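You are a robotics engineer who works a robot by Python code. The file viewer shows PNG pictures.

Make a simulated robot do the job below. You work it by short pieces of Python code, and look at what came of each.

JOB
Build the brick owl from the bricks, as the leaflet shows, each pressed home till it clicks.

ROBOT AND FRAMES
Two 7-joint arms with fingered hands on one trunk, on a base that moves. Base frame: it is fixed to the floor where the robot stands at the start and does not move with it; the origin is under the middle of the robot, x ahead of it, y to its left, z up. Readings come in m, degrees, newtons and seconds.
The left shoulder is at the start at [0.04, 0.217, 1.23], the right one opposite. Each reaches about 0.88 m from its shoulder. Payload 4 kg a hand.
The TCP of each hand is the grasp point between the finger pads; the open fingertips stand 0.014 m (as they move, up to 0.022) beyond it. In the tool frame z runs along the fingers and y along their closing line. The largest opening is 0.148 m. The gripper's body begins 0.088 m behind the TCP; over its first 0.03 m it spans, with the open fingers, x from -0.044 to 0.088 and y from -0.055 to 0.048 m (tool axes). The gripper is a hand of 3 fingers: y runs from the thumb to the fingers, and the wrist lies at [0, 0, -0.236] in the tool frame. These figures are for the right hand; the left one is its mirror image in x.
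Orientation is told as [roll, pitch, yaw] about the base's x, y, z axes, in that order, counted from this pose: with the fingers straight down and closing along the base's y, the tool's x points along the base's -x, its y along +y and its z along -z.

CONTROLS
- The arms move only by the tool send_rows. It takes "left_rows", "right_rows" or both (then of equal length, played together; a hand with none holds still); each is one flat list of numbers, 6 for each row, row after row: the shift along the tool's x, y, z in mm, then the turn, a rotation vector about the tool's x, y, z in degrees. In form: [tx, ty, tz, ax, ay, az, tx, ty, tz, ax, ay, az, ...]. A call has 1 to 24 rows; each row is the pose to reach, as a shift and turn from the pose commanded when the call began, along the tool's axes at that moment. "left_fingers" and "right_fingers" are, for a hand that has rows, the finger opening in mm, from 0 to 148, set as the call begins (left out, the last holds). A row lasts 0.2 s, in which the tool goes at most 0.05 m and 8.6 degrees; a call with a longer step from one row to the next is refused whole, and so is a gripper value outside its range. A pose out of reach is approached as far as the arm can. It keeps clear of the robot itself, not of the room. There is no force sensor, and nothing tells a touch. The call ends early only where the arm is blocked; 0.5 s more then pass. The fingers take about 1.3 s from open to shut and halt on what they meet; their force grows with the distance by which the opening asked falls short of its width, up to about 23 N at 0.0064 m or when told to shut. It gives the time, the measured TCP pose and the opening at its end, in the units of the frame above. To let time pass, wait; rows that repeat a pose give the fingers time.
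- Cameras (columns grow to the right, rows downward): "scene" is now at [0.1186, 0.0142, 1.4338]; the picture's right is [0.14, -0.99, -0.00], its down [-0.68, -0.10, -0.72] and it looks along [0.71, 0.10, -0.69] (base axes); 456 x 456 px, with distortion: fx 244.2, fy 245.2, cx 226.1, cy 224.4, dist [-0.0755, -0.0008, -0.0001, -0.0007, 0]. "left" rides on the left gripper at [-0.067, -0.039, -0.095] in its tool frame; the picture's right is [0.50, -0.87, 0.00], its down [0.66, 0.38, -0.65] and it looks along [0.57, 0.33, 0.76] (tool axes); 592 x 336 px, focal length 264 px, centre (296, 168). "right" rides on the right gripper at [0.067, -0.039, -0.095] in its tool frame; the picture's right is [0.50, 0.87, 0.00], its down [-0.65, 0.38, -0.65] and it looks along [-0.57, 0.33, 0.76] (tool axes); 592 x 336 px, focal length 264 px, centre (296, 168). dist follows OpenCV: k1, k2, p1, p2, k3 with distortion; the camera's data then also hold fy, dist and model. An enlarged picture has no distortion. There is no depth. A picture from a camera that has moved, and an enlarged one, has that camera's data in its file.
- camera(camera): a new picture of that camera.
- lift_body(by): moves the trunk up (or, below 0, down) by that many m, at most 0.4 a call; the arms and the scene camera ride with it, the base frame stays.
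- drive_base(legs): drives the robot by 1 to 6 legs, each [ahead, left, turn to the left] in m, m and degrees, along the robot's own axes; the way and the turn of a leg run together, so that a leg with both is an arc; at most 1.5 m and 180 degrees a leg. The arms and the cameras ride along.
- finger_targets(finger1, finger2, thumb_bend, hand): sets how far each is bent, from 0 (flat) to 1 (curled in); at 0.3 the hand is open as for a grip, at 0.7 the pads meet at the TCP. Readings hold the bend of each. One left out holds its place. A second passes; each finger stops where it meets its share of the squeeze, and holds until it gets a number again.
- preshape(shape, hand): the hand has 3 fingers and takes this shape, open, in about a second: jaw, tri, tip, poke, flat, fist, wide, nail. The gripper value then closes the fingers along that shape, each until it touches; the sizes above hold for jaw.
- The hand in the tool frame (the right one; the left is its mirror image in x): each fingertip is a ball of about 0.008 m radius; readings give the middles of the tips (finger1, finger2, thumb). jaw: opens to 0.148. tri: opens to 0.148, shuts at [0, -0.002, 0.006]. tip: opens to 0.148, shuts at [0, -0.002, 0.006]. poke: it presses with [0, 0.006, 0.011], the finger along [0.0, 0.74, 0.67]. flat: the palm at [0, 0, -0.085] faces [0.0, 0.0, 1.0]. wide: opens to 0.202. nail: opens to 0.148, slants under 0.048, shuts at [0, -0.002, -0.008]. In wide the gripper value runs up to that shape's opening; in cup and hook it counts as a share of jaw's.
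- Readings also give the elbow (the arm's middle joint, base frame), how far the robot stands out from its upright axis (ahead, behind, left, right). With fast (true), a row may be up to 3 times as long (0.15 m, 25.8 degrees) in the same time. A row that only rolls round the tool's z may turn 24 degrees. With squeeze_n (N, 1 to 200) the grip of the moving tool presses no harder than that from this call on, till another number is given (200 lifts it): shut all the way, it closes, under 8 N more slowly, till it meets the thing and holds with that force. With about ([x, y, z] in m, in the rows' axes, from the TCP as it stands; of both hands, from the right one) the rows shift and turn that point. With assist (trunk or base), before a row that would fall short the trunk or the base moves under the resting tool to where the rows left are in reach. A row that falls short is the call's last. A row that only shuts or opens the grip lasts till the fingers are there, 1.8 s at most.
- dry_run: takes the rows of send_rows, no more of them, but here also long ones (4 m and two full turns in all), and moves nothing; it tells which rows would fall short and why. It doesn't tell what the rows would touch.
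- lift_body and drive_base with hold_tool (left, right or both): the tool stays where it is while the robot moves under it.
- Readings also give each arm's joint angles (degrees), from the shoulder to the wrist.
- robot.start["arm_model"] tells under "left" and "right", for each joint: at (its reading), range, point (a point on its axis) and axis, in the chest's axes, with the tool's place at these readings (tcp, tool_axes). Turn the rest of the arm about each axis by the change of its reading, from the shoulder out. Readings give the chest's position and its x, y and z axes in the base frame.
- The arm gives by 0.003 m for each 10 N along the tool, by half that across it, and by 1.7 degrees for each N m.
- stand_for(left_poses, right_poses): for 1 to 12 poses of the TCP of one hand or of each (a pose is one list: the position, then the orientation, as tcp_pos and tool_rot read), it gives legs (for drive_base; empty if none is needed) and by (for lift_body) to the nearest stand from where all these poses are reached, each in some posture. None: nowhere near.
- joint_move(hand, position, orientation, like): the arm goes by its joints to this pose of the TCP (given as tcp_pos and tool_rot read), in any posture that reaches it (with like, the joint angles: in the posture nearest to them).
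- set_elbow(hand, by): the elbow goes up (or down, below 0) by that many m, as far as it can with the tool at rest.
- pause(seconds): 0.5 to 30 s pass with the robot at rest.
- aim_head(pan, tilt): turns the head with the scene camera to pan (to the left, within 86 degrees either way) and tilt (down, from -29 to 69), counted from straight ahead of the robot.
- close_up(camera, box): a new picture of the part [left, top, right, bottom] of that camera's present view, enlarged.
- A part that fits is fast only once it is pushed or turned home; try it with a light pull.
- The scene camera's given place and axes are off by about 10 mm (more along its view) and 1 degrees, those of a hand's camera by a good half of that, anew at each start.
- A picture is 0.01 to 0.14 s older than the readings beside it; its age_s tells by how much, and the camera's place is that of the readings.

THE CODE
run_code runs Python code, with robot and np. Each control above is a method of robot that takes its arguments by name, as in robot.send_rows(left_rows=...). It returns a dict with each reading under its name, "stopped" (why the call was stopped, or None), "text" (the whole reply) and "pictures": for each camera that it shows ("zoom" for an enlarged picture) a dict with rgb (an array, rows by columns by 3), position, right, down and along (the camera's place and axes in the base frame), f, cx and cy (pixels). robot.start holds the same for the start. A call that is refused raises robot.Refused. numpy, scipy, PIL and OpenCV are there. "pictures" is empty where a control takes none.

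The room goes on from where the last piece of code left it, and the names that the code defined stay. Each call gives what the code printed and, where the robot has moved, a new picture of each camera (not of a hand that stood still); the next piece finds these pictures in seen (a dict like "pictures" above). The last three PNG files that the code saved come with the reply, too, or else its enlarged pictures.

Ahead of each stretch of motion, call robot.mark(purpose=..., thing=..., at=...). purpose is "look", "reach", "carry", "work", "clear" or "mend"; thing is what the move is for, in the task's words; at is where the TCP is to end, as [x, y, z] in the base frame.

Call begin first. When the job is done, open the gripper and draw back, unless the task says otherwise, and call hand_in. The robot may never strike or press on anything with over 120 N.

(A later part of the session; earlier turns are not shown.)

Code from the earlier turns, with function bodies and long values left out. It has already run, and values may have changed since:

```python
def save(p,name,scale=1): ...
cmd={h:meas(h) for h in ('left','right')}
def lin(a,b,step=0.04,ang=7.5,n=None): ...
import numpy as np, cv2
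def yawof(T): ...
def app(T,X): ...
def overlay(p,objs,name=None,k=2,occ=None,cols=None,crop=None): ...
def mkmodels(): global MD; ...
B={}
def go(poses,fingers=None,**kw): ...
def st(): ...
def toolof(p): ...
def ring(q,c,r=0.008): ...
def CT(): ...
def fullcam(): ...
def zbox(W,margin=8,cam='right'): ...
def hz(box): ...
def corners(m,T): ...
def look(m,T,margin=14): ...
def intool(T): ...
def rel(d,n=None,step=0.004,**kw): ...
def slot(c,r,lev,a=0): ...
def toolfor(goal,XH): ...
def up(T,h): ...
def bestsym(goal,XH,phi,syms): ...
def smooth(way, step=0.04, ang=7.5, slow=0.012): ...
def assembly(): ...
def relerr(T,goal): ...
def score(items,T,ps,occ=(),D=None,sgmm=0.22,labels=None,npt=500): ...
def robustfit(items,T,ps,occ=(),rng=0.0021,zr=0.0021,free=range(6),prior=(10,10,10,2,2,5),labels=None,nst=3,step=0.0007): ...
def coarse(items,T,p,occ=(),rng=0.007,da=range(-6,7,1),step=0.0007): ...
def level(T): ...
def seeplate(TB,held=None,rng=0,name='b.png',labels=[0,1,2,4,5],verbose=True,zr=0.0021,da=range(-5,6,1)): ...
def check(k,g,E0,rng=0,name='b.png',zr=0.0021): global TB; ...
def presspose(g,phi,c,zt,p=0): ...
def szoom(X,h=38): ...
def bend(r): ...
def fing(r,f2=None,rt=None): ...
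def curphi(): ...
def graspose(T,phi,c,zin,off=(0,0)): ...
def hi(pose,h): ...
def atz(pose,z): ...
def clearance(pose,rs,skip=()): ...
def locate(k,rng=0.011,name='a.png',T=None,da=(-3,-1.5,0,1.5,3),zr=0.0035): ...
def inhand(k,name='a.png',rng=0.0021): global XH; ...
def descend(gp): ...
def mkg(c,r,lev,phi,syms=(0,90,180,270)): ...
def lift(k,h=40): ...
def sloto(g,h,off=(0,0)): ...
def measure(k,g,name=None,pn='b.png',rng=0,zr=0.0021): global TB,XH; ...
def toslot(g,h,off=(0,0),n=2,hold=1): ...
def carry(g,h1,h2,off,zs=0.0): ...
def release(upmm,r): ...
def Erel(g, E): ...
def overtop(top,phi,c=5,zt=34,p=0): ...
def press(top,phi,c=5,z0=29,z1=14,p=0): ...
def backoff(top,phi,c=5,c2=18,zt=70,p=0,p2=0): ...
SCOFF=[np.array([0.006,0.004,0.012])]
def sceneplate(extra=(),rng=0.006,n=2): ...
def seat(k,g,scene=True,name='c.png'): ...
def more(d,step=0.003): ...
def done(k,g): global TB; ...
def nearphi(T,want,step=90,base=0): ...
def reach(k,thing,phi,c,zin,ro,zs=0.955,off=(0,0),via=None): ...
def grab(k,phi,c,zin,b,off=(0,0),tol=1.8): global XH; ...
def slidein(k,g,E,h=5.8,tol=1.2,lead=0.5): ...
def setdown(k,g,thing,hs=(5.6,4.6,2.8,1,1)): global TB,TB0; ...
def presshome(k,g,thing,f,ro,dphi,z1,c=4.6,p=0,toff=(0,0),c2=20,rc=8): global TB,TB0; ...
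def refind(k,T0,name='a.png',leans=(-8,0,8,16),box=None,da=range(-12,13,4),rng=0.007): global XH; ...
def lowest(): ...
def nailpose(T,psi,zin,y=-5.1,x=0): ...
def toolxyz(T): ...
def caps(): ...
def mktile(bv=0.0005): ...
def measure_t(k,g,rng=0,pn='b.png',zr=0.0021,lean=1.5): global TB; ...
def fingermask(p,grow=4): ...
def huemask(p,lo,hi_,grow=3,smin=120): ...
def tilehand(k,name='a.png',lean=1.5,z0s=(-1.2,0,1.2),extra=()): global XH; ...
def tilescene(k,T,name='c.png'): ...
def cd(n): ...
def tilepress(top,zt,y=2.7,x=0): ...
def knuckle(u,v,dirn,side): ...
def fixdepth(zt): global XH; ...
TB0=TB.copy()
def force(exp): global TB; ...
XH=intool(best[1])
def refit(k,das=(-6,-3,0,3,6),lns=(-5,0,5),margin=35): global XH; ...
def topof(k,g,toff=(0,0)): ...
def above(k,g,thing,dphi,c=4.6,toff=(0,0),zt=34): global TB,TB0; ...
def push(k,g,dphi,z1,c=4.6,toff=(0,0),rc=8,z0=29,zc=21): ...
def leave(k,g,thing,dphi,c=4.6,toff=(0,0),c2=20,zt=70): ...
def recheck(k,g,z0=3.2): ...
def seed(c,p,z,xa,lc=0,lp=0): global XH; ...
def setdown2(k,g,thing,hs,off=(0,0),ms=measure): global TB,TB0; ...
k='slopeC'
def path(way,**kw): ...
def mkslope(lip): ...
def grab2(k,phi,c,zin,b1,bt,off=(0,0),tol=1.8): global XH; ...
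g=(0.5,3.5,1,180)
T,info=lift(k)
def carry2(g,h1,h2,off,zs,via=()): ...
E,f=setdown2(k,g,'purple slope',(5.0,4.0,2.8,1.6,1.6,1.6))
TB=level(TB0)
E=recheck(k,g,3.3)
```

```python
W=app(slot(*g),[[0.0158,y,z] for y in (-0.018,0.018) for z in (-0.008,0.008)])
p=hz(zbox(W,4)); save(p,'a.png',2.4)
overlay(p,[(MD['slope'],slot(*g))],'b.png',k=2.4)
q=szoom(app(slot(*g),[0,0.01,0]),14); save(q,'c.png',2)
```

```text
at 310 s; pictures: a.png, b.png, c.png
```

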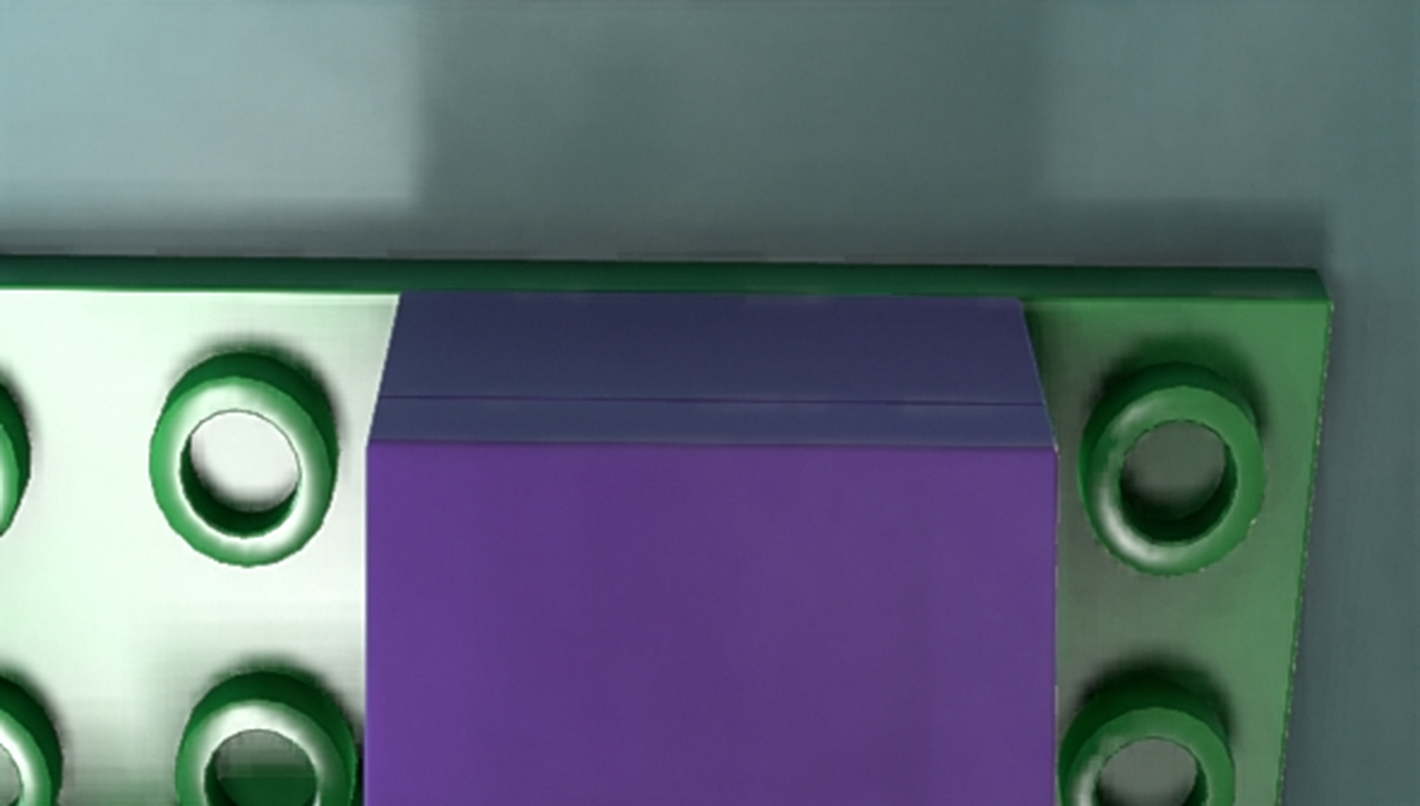

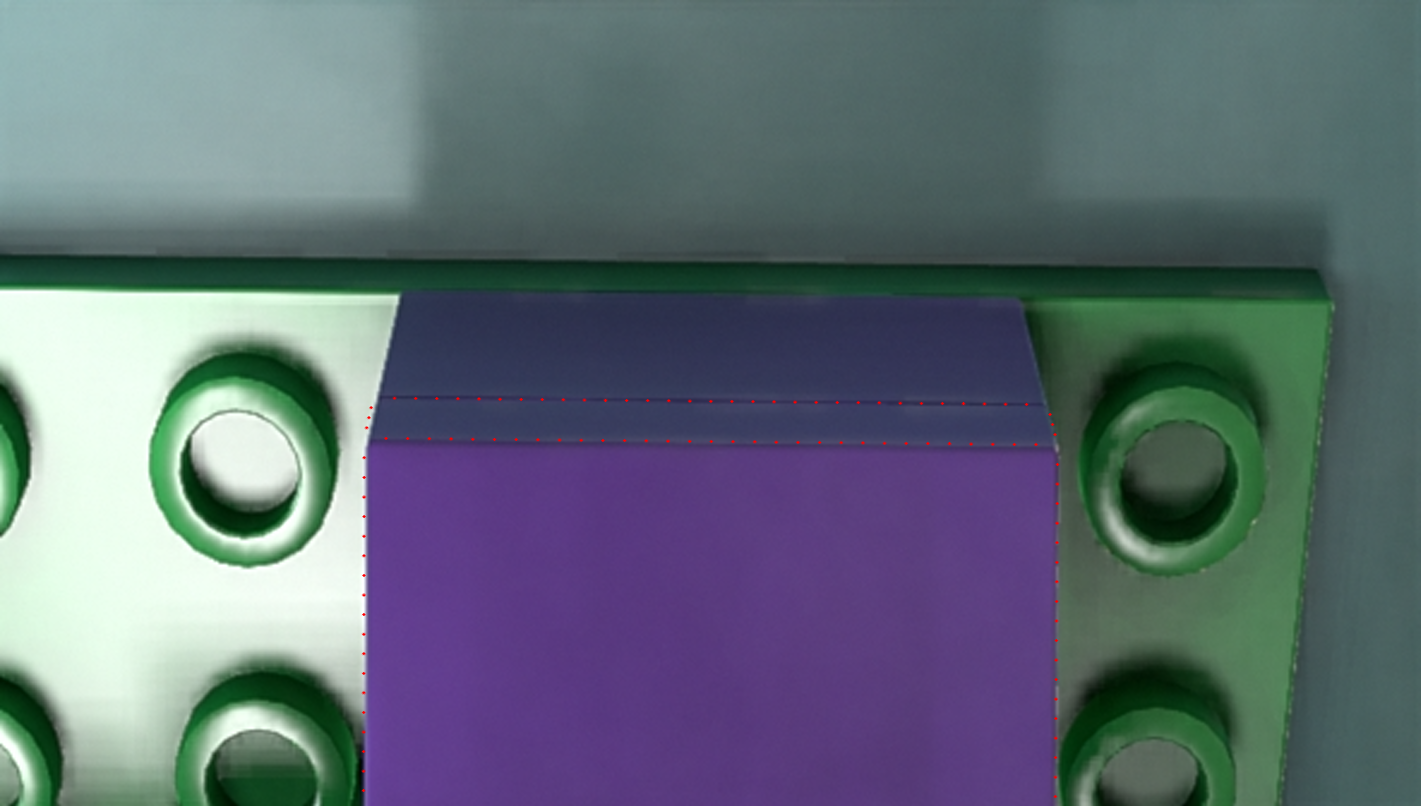

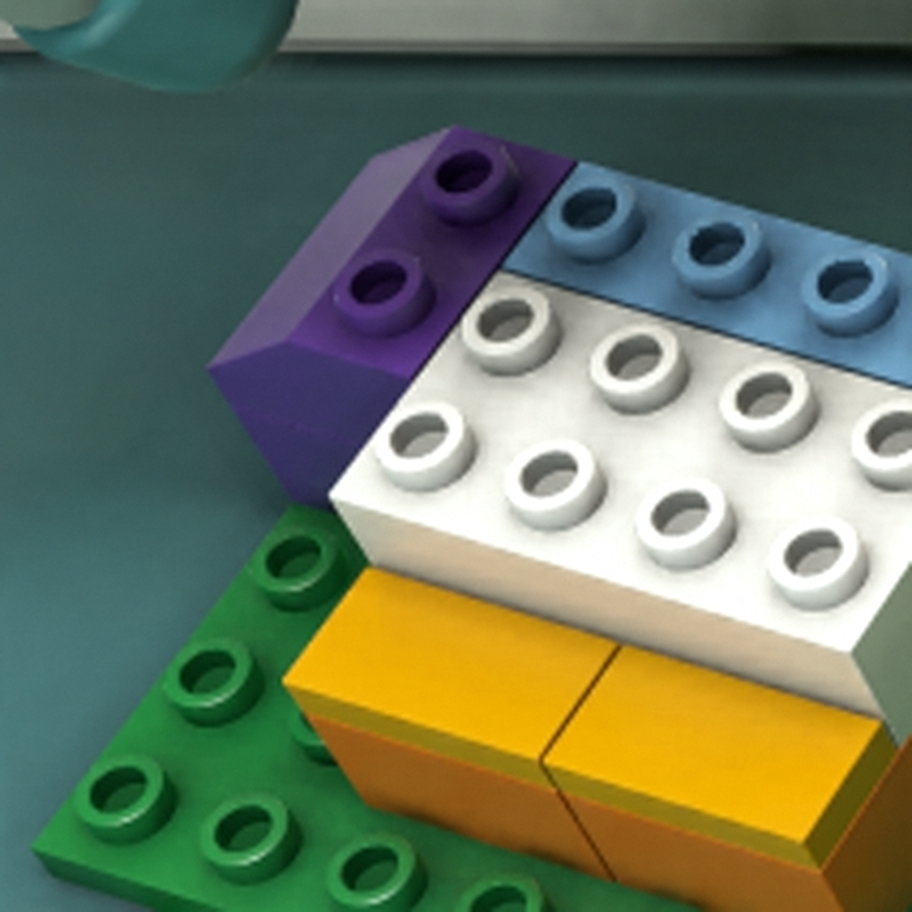

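```python
MD['slope']=mkslope(0.0068)
done(k,g)
k='slopeD'
phi=yawof(B[k]); gp=graspose(B[k],phi,12.3,24,(-3.5,0))
ps,ok=path([atz(gp,0.96),hi(gp,40)]); assert ok
robot.mark(purpose='reach',thing='purple slope',at=[float(v) for v in gp[0]])
fing(33)
go(ps+[ps[-1]]); st()
T,info=locate(k); intool(T)
assert info['inl']>0.6
T,info=grab2(k,yawof(B[k]),12.3,24,0.655,0.619,off=(-3.5,0))
```

```text
tcp [769.3 145.7 930.8] err [-0.7 -2.8  1.9] roterr [-0.06 -0.08  0.21] rot [0.0, 0.1, 141.5] w 0.0433 bend [0.56, 0.0, 0.56]
 tips r [ 33.7 113.9  33.9] z [  6.1 -14.2   6.6] q [93.6, 35.3, -106.8, 94.8, -114.9, 89.4, 11.1] t 314.7
slopeD [785.08 147.54 862.38] [ 0.   0.  -9.1]
   {'n': 297, 'N': 308, 'med': 0.086, 'inl': 0.79, 'sd': array([0.11, 0.04, 0.24, 0.16]), 'score': 0.259}
  in hand: c 15.09 p -1.35 z 66.54 | lean c 0.00 p 0.00 | x-axis 0.40
tcp [769.5 148.3 888.8] err [ 0.  -1.7  2.4] roterr [-0.2  -0.09  0.  ] rot [0.1, 0.2, 140.9] w 0.0433 bend [0.56, 0.0, 0.56]
 tips r [ 33.7 113.9  33.9] z [  6.1 -14.2   6.6] q [88.8, 34.1, -107.3, 92.4, -117.0, 85.6, 13.0] t 316.1
slopeD [784.4  147.16 863.07] [ 0.    0.   -9.08]
   {'n': 300, 'N': 306, 'med': 0.11, 'inl': 0.67, 'sd': array([0.11, 0.04, 0.19, 0.17]), 'score': 0.227}
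  in hand: c 15.19 p 0.49 z 23.31 | lean c 0.00 p 0.00 | x-axis -0.03
tcp [769.6 148.3 889.3] err [ 0.1 -1.7  2.9] roterr [-0.2  -0.09  0.  ] rot [0.1, 0.2, 140.9] w 0.0275 bend [0.61, 0.0, 0.61]
 tips r [ 23.2 113.9  24.3] z [  7.7 -14.2   5.3] q [88.8, 34.2, -107.3, 92.5, -117.0, 85.7, 12.9] t 317.1
slopeD {'n': 250, 'N': 251, 'med': 0.053, 'inl': 0.9, 'sd': array([0.16, 0.14, 0.18, 0.55, 0.38, 0.35])}
  in hand: c 12.36 p -0.31 z 22.74 | lean c -2.02 p 2.41 | x-axis 7.00
[np.float64(1.5), np.float64(1.7)]
at 317 s; pictures: scene, right, a.png, b.png
```

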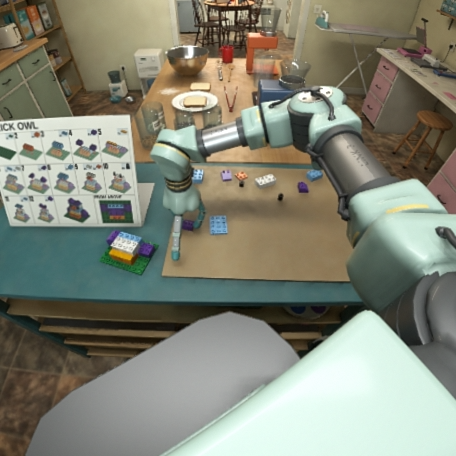

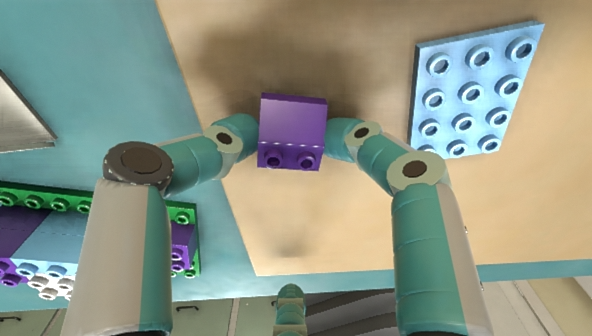

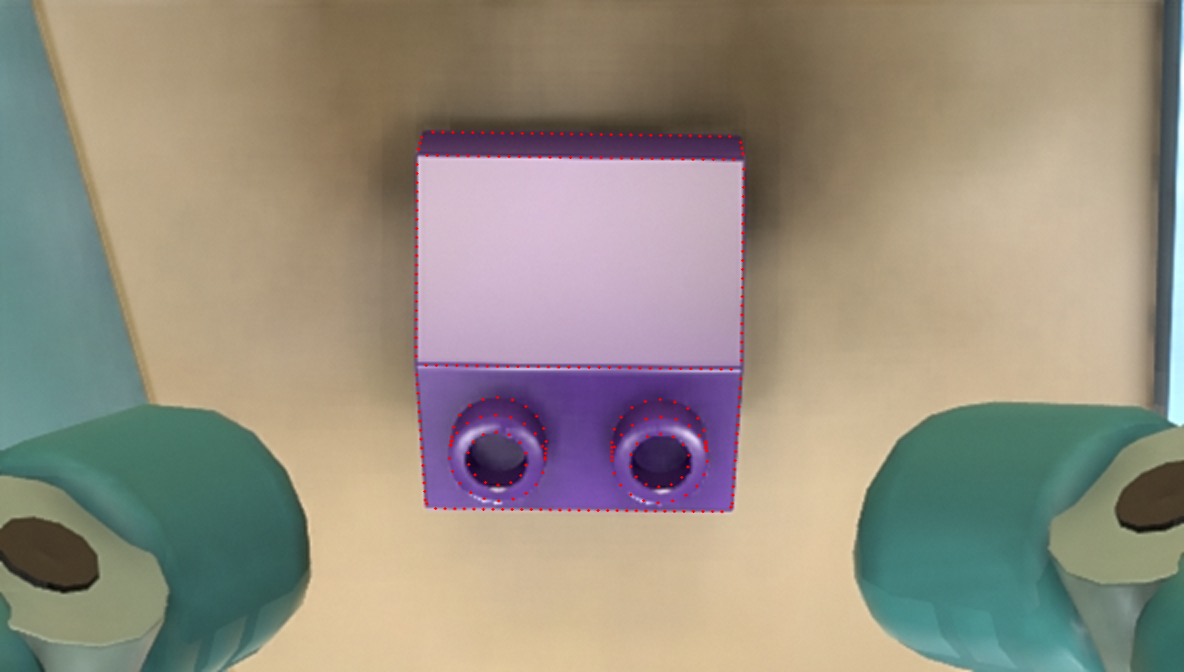

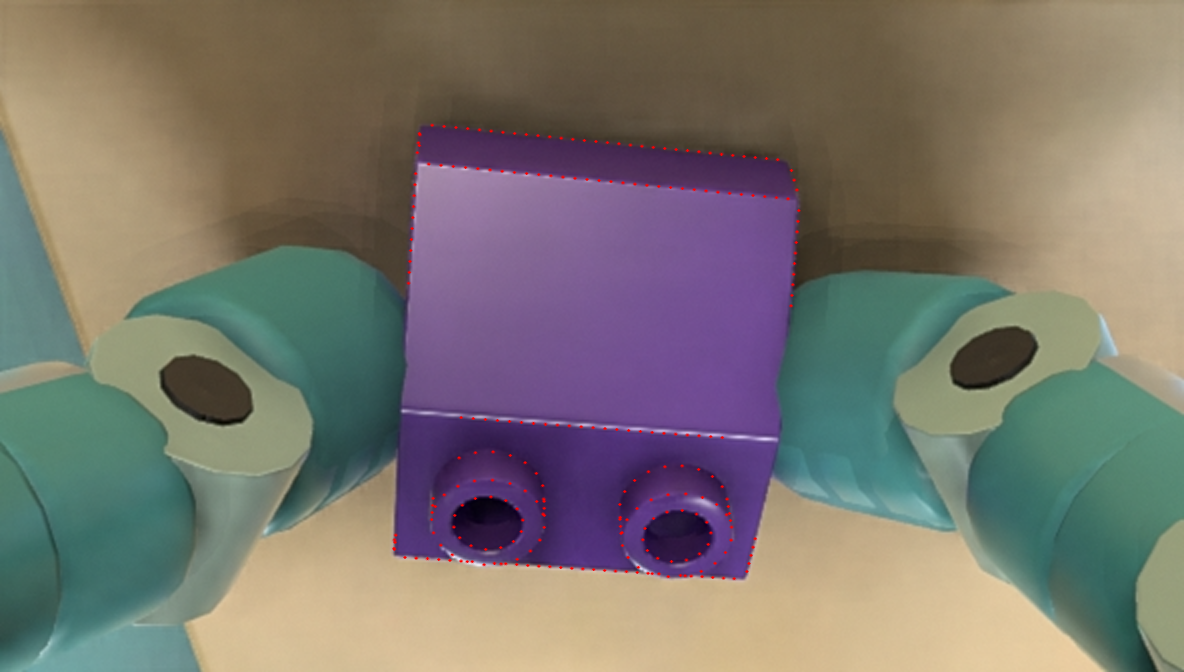

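```python
g=(6.5,3.5,1,0)
robot.mark(purpose='carry',thing='purple slope',at=[float(v) for v in toolfor(slot(*g),XH)[0]])
T,info=lift(k)
if info['inl']<0.55: refit(k,das=(-8,-4,0,4,8),lns=(-8,0,8))
print(lowest())
assert abs(np.degrees(np.arccos(-XH[2,2])))<12
carry2(g,36,14,(5,0),0.94)
T,E=measure(k,g,rng=0.008,name='a.png')
assert np.abs(E[:3,3]-[0.005,0,0.014]).max()<0.004
E=slidein(k,g,E,h=5.8,tol=0.9,lead=0.15)
```

```text
tcp [767.9 147.  927.4] err [-1.6 -3.   1. ] roterr [-0.13 -0.16  0.  ] rot [0.0, 0.2, 140.9] w 0.0275 bend [0.61, 0.0, 0.61]
 tips r [ 23.2 113.9  22.2] z [  7.7 -14.2   6.2] q [93.1, 35.1, -106.7, 94.7, -115.2, 89.3, 11.7] t 318.5
slopeD {'n': 244, 'N': 251, 'med': 0.059, 'inl': 0.87, 'sd': array([0.14, 0.09, 0.18, 0.39, 0.37, 0.29])}
  in hand: c 11.80 p 0.18 z 23.07 | lean c -1.74 p 3.79 | x-axis 6.68
[np.float64(2.4), np.float64(0.4)]
tcp [700.  257.2 919.5] err [ 0.3 -1.6  1.2] roterr [ 0.1  -0.03 -0.07] rot [4.2, 0.3, 47.2] w 0.0275 bend [0.61, 0.0, 0.61]
 tips r [ 23.2 113.9  22.2] z [  7.7 -14.2   6.2] q [82.6, 21.3, -91.6, 88.9, -124.5, 99.1, 110.0] t 322.2
slopeD {'n': 251, 'N': 254, 'med': 0.058, 'inl': 0.85, 'sd': array([0.1 , 0.14, 0.17, 0.36, 0.38, 0.32])}
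  in hand: c 12.11 p 0.10 z 22.56 | lean c -1.36 p 4.21 | x-axis 6.76
plate [697.65 302.86 855.98] [   0.21   -0.28 -109.25]
   {'n': 4706, 'N': 4788, 'med': 0.076, 'inl': 0.8, 'sd': array([0.01, 0.03, 0.02, 0.03, 0.02, 0.01]), 'score': 0.314}
  brick vs slot (plate axes): mm [ 4.67  0.27 14.16] deg [ 0.16  0.71 -0.24]
slopeD {'n': 249, 'N': 253, 'med': 0.058, 'inl': 0.88, 'sd': array([0.09, 0.13, 0.17, 0.35, 0.38, 0.3 ])}
  in hand: c 11.95 p 0.31 z 22.68 | lean c -1.09 p 3.74 | x-axis 6.62
plate [698.4  303.08 856.42] [   0.3    -0.14 -109.42]
   {'n': 4920, 'N': 5019, 'med': 0.078, 'inl': 0.77, 'sd': array([0.01, 0.03, 0.02, 0.03, 0.02, 0.01]), 'score': 0.315}
  brick vs slot (plate axes): mm [ 0.08 -0.69  5.35] deg [-0.58  0.08  0.3 ]
at 323 s; pictures: scene, right, a.png, b.png
```

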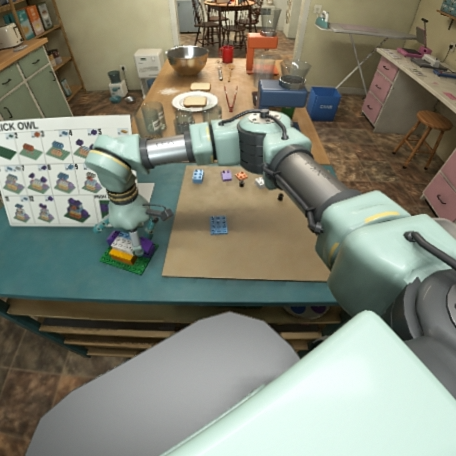

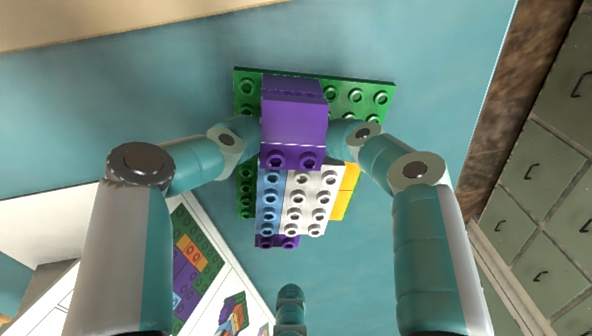

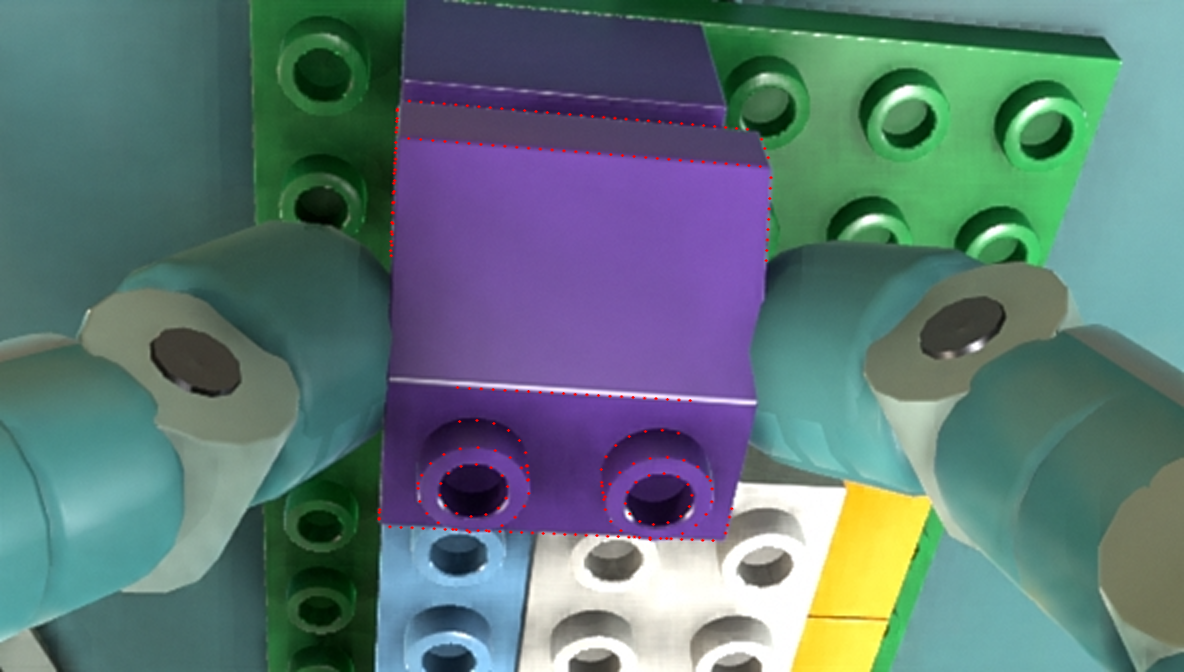

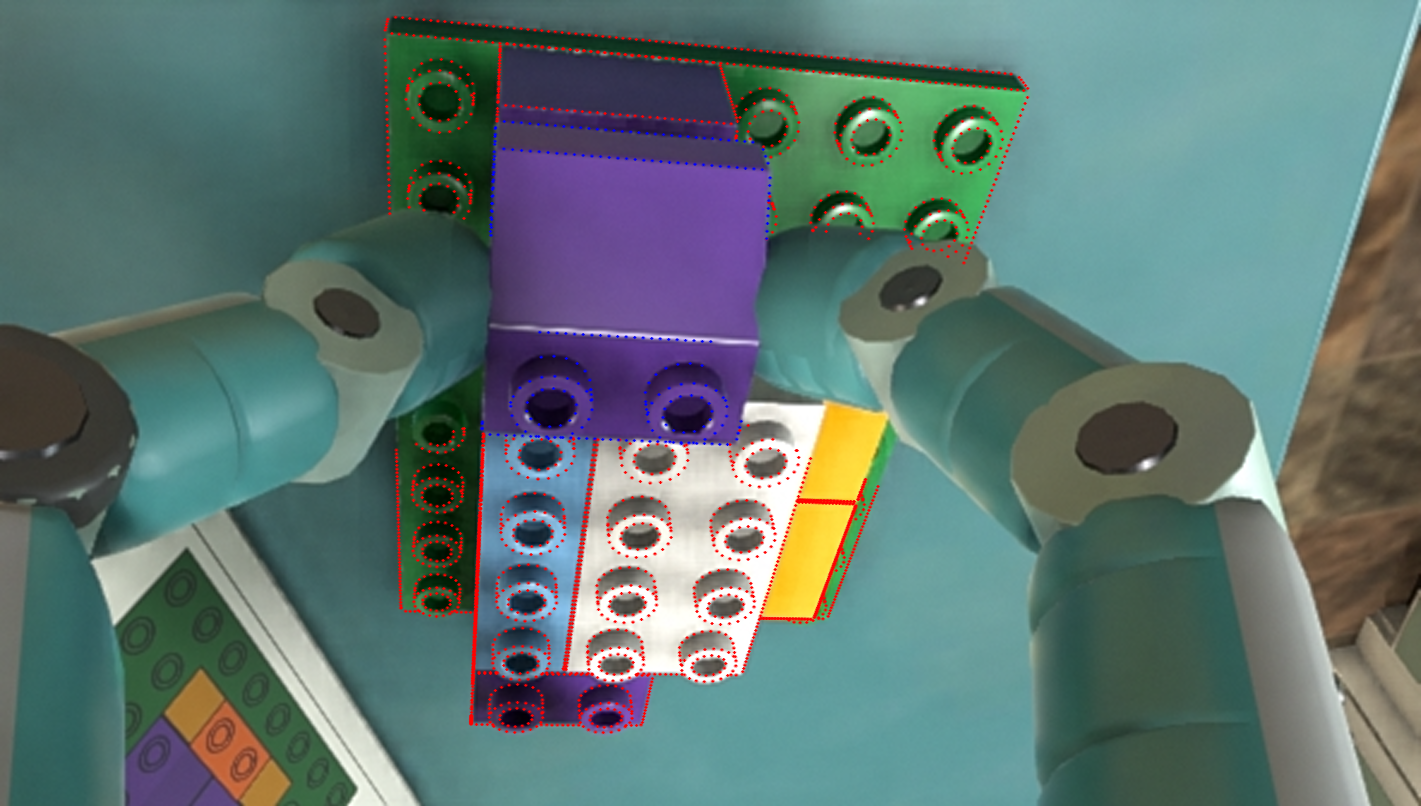

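```python
E,f=setdown2(k,g,'purple slope',(5.3,4.9,4.0,2.8,1.6,1.6,1.6),(0,0.15))
assert np.abs(E[:2,3]).max()<0.0007 and E[2,3]<0.004
release(f*0.3,33)
TB=level(TB0)
E=above(k,g,'purple slope',0,toff=(-4.0,0)); st()
E=recheck(k,g,3.3)
assert np.abs(E[:2,3]).max()<0.0008 and E[2,3]<0.0045
push(k,g,0,10,toff=(-4.0,0),zc=21.5)
print(leave(k,g,'purple slope',0,toff=(-4.0,0),c2=14))
```

```text
tcp [701.6 259.6 908. ] err [-0.2 -3.9  2. ] roterr [ 0.13  0.08 -0.2 ] rot [3.6, 0.9, 47.0] w 0.0275 bend [0.61, 0.0, 0.61]
 tips r [ 24.5 113.9  22.2] z [  7.6 -14.2   6.2] q [81.8, 19.9, -92.3, 86.2, -124.7, 98.7, 109.1] t 324.9
slopeD {'n': 255, 'N': 259, 'med': 0.061, 'inl': 0.84, 'sd': array([0.1 , 0.14, 0.17, 0.39, 0.39, 0.3 ])}
  in hand: c 12.08 p 0.62 z 22.09 | lean c -2.40 p 3.35 | x-axis 7.29
plate [697.15 303.26 854.99] [   0.3    -0.19 -109.14]
   {'n': 4997, 'N': 5106, 'med': 0.081, 'inl': 0.78, 'sd': array([0.01, 0.03, 0.02, 0.03, 0.02, 0.01]), 'score': 0.316}
  brick vs slot (plate axes): mm [0.04 0.93 3.59] deg [-0.24 -1.3  -0.86]
force ~ 4.7
Traceback (most recent call last):
  File "code158", line 2, in <module>
    assert np.abs(E[:2,3]).max()<0.0007 and E[2,3]<0.004
           ^^^^^^^^^^^^^^^^^^^^^^^^^^^^^^^^^^^^^^^^^^^^^
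AssertionError
at 325 s; pictures: scene, b.png
```

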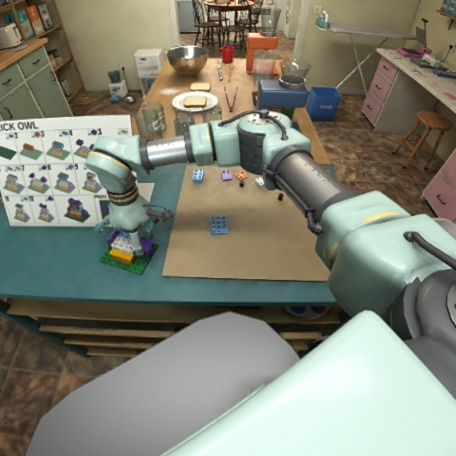

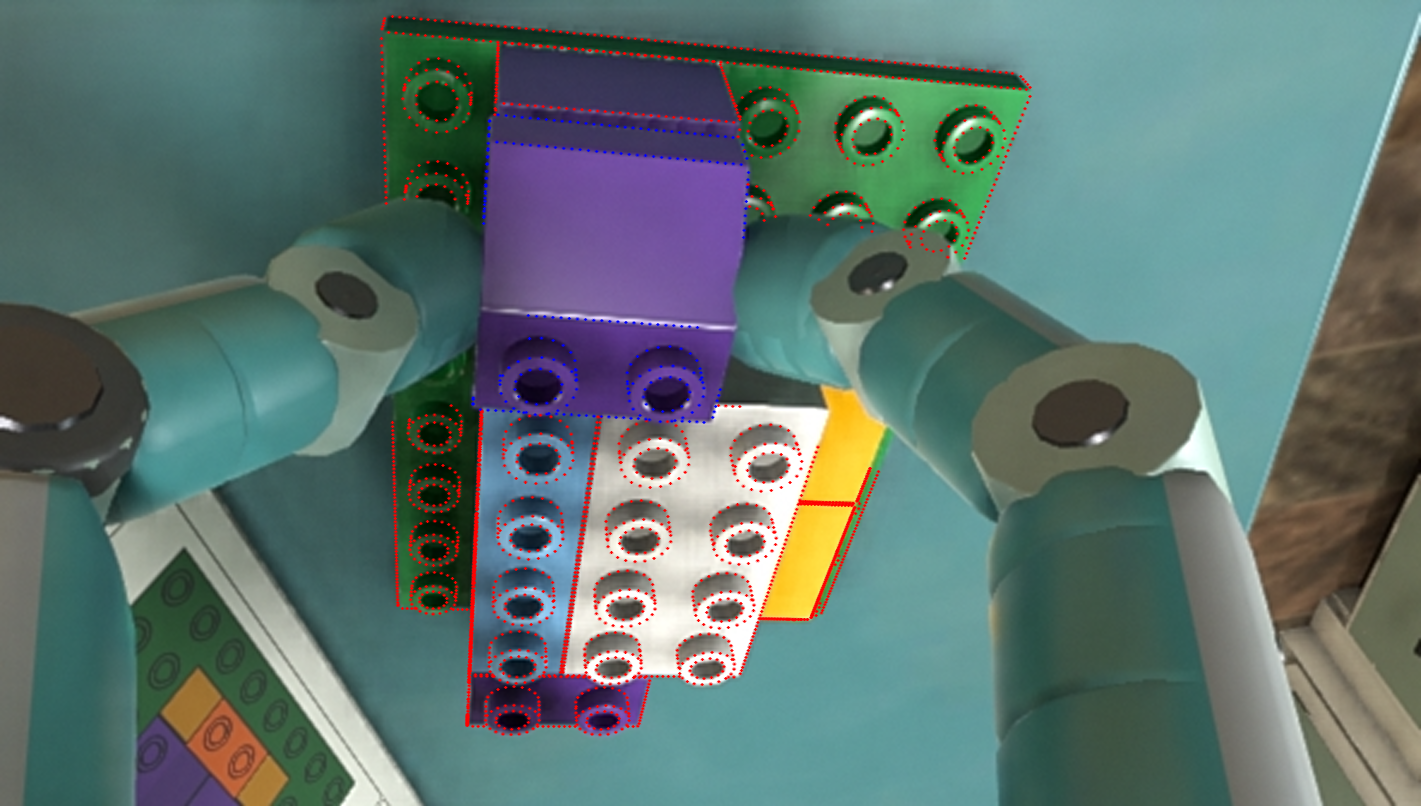

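```python
toslot(g,3.0,(0,0.1),n=2,hold=2); st()
T,E=measure(k,g)
```

```text
tcp [700.7 261.1 908.4] err [ 0.1 -2.3  2.7] roterr [-0.29  0.19  0.03] rot [3.7, 0.0, 48.1] w 0.0273 bend [0.61, 0.0, 0.61]
 tips r [ 24.5 113.9  22.2] z [  7.6 -14.2   6.2] q [81.6, 20.3, -92.2, 87.4, -125.3, 98.0, 109.2] t 325.8
slopeD {'n': 259, 'N': 260, 'med': 0.065, 'inl': 0.82, 'sd': array([0.1 , 0.14, 0.18, 0.4 , 0.4 , 0.32])}
  in hand: c 12.27 p 0.48 z 21.81 | lean c -3.07 p 3.78 | x-axis 7.15
plate [697.36 303.02 855.57] [   0.36    0.19 -109.09]
   {'n': 5091, 'N': 5205, 'med': 0.076, 'inl': 0.78, 'sd': array([0.01, 0.03, 0.02, 0.03, 0.02, 0.01]), 'score': 0.315}
  brick vs slot (plate axes): mm [-0.14 -0.    2.98] deg [ 0.45 -1.    0.14]
at 326 s; pictures: scene, b.png
```

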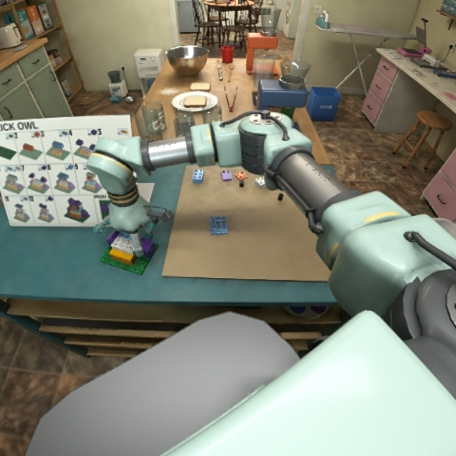

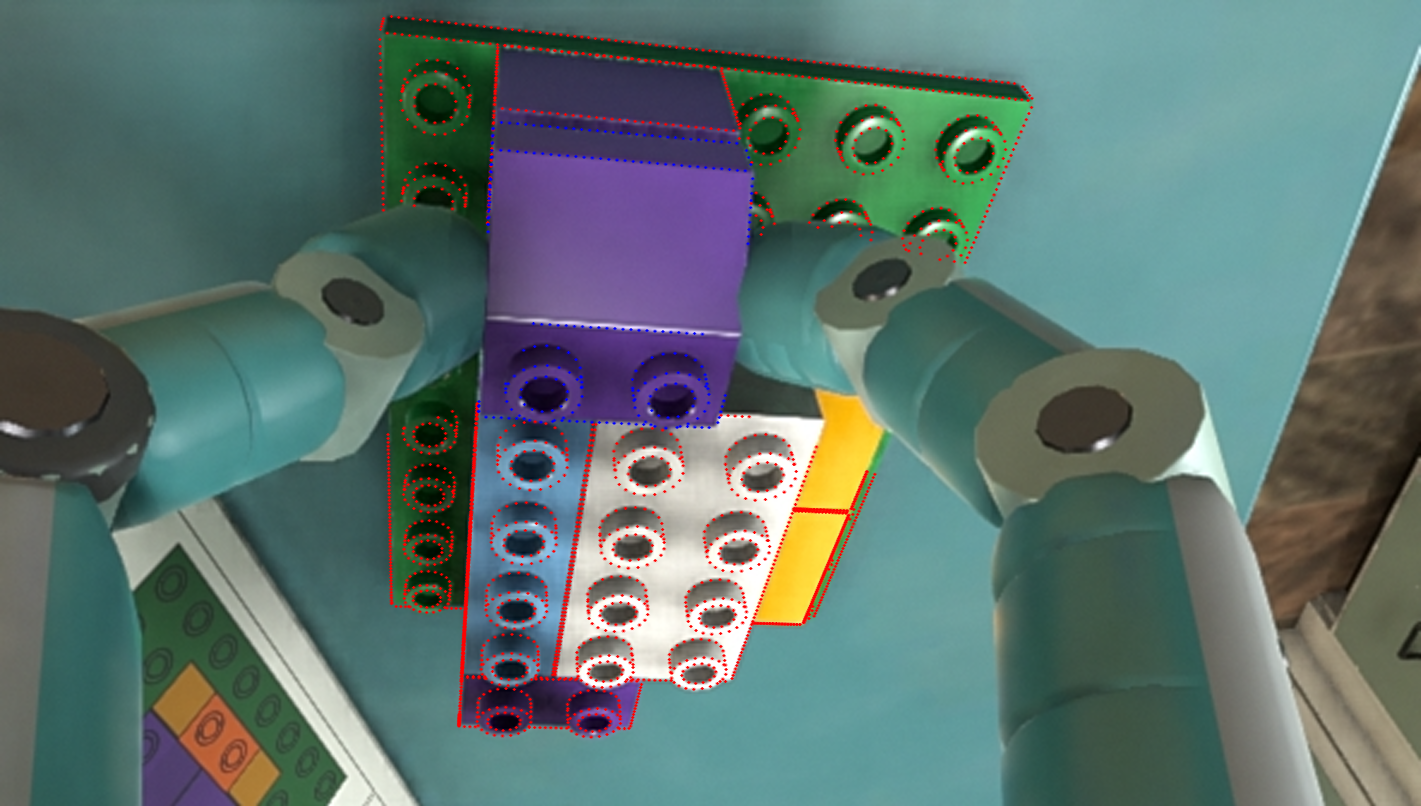

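```python
release(0.9,33)
TB=level(TB); TB[2,3]=0.8561
E=above(k,g,'purple slope',0,toff=(-4.0,0)); st()
E=recheck(k,g,3.3)
assert np.abs(E[:2,3]).max()<0.0008 and E[2,3]<0.0045
push(k,g,0,10,toff=(-4.0,0),zc=21.5)
print(leave(k,g,'purple slope',0,toff=(-4.0,0),c2=14))
```

```text
plate [697.22 301.22 856.17] [   0.13   -0.29 -109.21]
   {'n': 4871, 'N': 4951, 'med': 0.082, 'inl': 0.75, 'sd': array([0.01, 0.02, 0.03, 0.03, 0.02, 0.01]), 'score': 0.305}
slopeD {'n': 306, 'N': 308, 'med': 0.063, 'inl': 0.83, 'sd': array([0.17, 0.12, 0.23, 0.41, 0.63, 0.38]), 'score': 0.251}
  brick vs slot: mm [-0.26  0.19  2.88] deg [ 0.87 -0.55 -0.24]
tcp [698.4 258.8 935.3] err [-1.2 -1.7  1. ] roterr [0.   0.   0.09] rot [0.0, 0.0, 41.0] w 0.0434 bend [0.56, 0.0, 0.56]
 tips r [ 33.3 113.9  34.4] z [  5.9 -14.2   6. ] q [85.3, 19.5, -92.8, 89.7, -126.9, 103.0, 117.1] t 328.7
{'n': 308, 'N': 308, 'med': 0.073, 'inl': 0.81, 'sd': array([0.16, 0.12, 0.23, 0.43, 0.62, 0.37])}
  brick vs slot: mm [-0.35  0.06  3.29] deg [ 0.78 -0.67 -0.2 ]
tcp [698.5 257.  924.1] err [-0.9 -1.8 13.7] roterr [ 0.25 -0.44 -0.29] rot [-0.1, -0.5, 40.5] w 0.0001 bend [0.7, 0.0, 0.71]
 tips r [  7.4 113.9   7.2] z [  6.2 -14.2   6.5] q [83.8, 19.4, -93.0, 88.8, -127.8, 101.9, 117.6] t 331.4
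plate [696.39 301.37 843.6 ] [  -0.34   -0.5  -108.56]
   {'n': 2562, 'N': 2636, 'med': 0.102, 'inl': 0.66, 'sd': array([0.02, 0.04, 0.04, 0.05, 0.04, 0.02]), 'score': 0.301}
  in hand: c 8.33 p 0.15 z 41.44 | lean c -0.51 p -0.33 | x-axis -0.64
force 41.9
plate [696.51 301.45 855.91] [   0.1    -0.04 -108.86]
   {'n': 3826, 'N': 4079, 'med': 0.077, 'inl': 0.72, 'sd': array([0.02, 0.02, 0.04, 0.03, 0.03, 0.02]), 'score': 0.301}
slopeD {'n': 275, 'N': 277, 'med': 0.042, 'inl': 0.91, 'sd': array([0.15, 0.11, 0.33, 0.41, 0.56, 0.29]), 'score': 0.261}
  brick vs slot: mm [-0.28  0.19  0.32] deg [ 0.35 -0.68 -0.06]
scene plate 0.131 0.54 [-0.0042  0.0022  0.0171]
  seat hand z 0.08 corners [-0.35 -0.5   0.66  0.51] n 276 med 0.074
  seat scene z -0.28 corners [-0.64 -1.09  0.52  0.07] n 610 med 0.159
  seat both z -0.01 corners [-0.42 -0.63  0.6   0.4 ] n 881 med 0.115
(np.float64(-0.012248256852087636), array([-0.4204, -0.6287,  0.6042,  0.3959]))
at 333 s; pictures: scene, right, a.png, b.png, c.png
```

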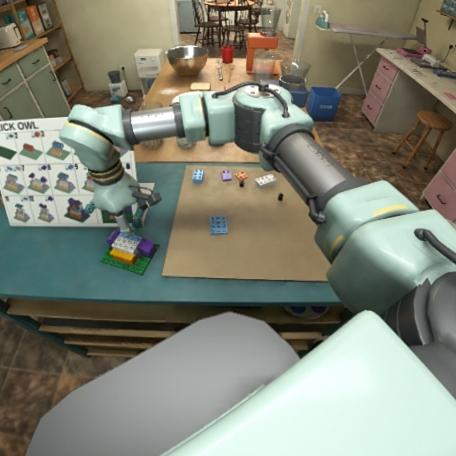

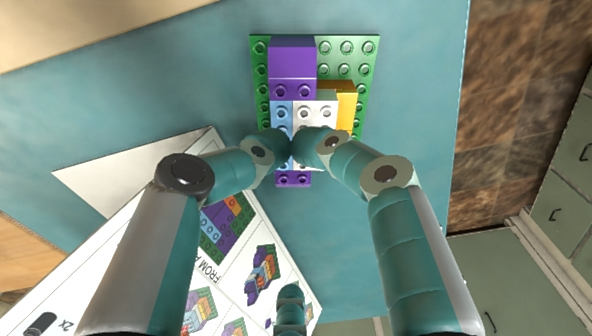

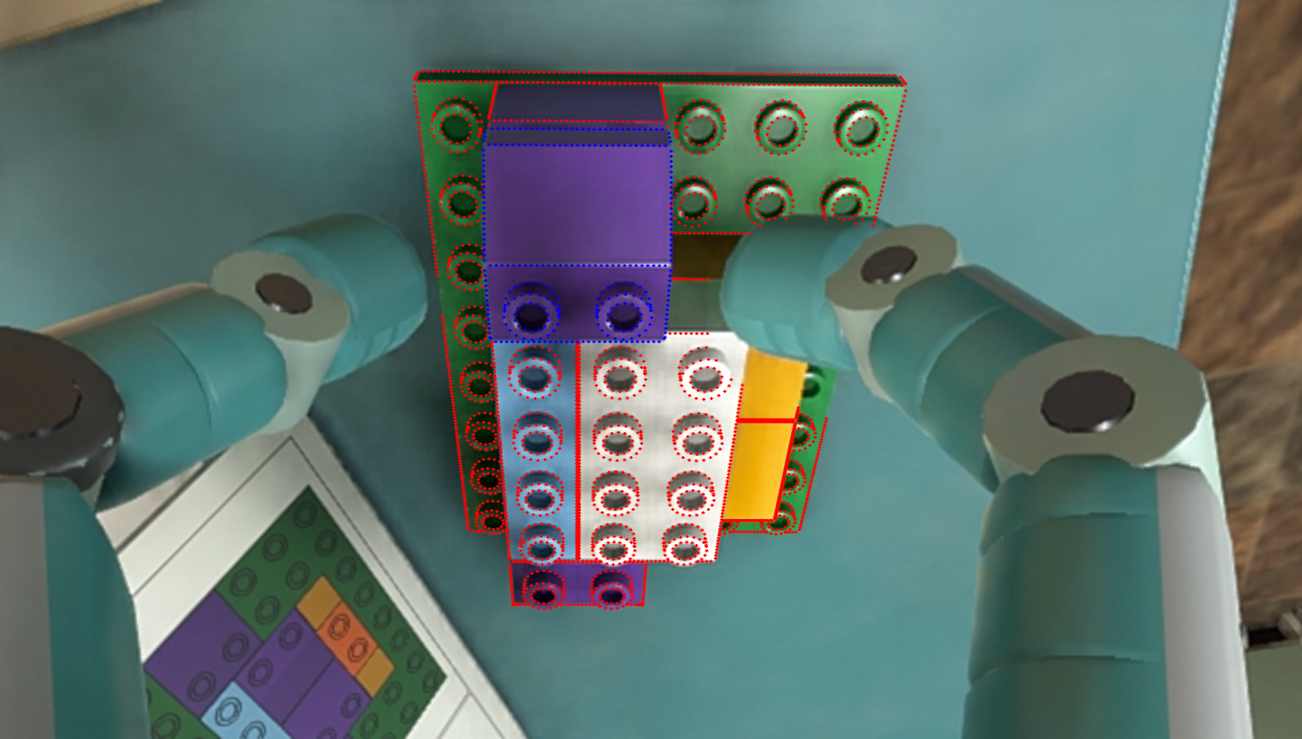

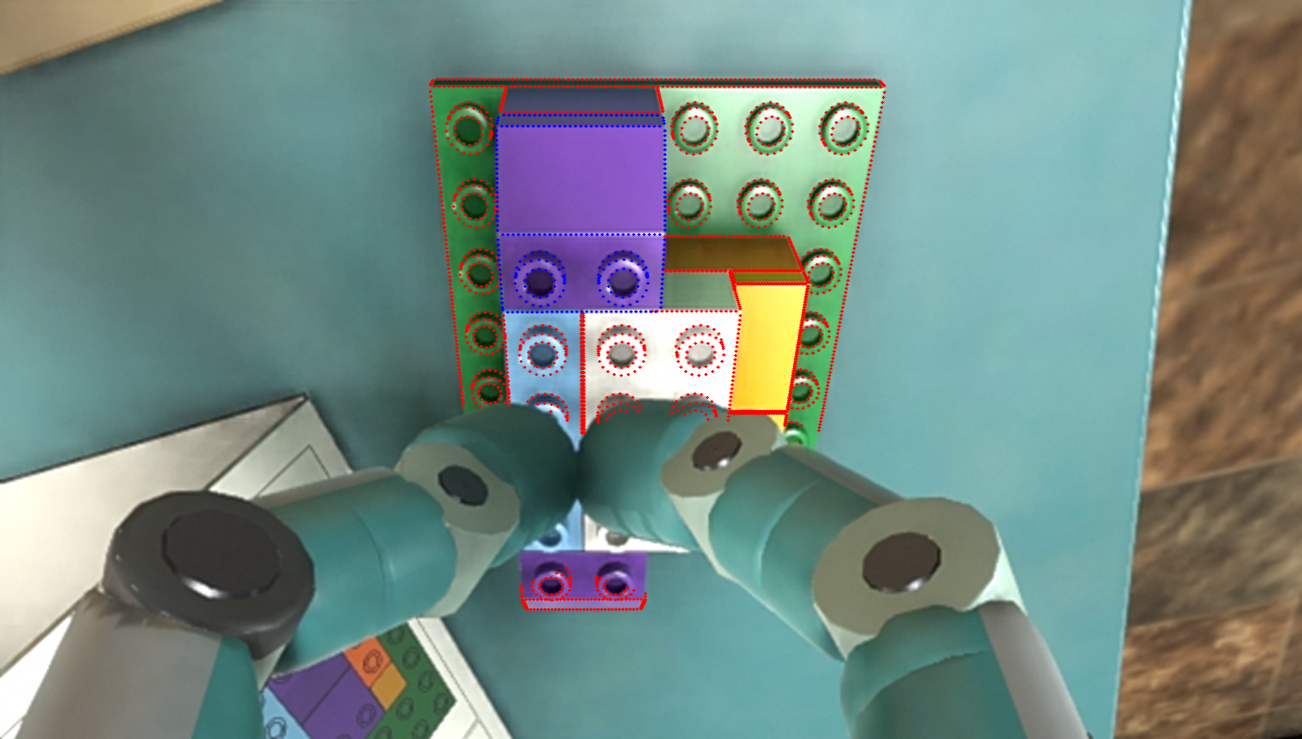

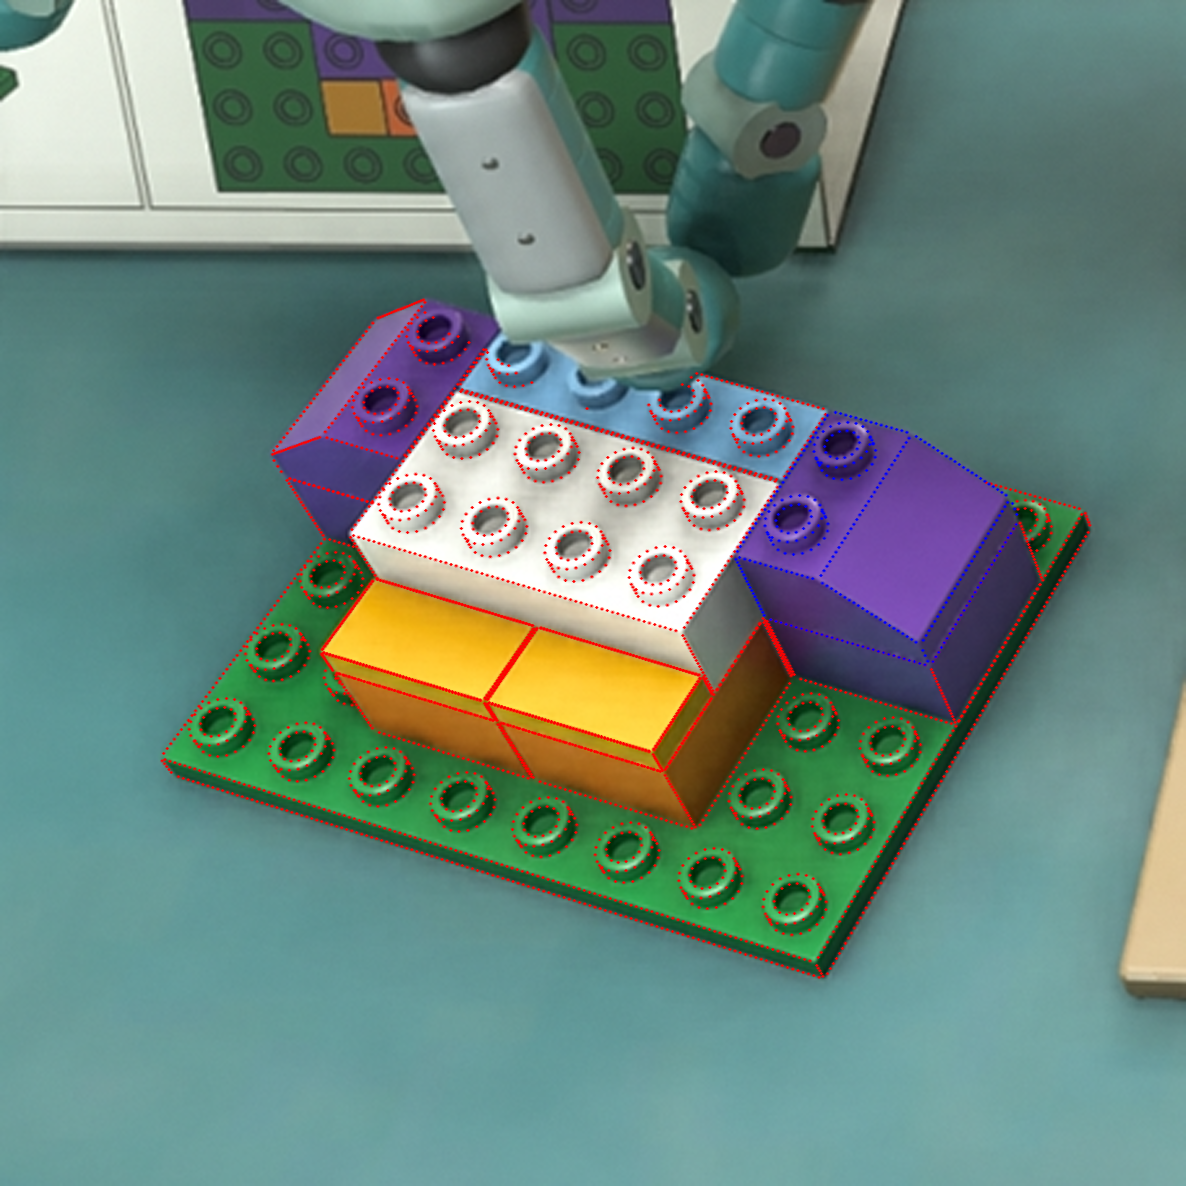

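```python
W=app(slot(*g),[[0.0158,y,z] for y in (-0.018,0.018) for z in (-0.008,0.008)])
p=hz(zbox(W,4)); save(p,'a.png',2.4)
overlay(p,[(MD['slope'],slot(*g))],'b.png',k=2.4)
q=szoom(app(slot(*g),[0.005,0.0,0])+SCOFF[0],14); save(q,'c.png',2)
```

```text
at 333 s; pictures: a.png, b.png, c.png
```

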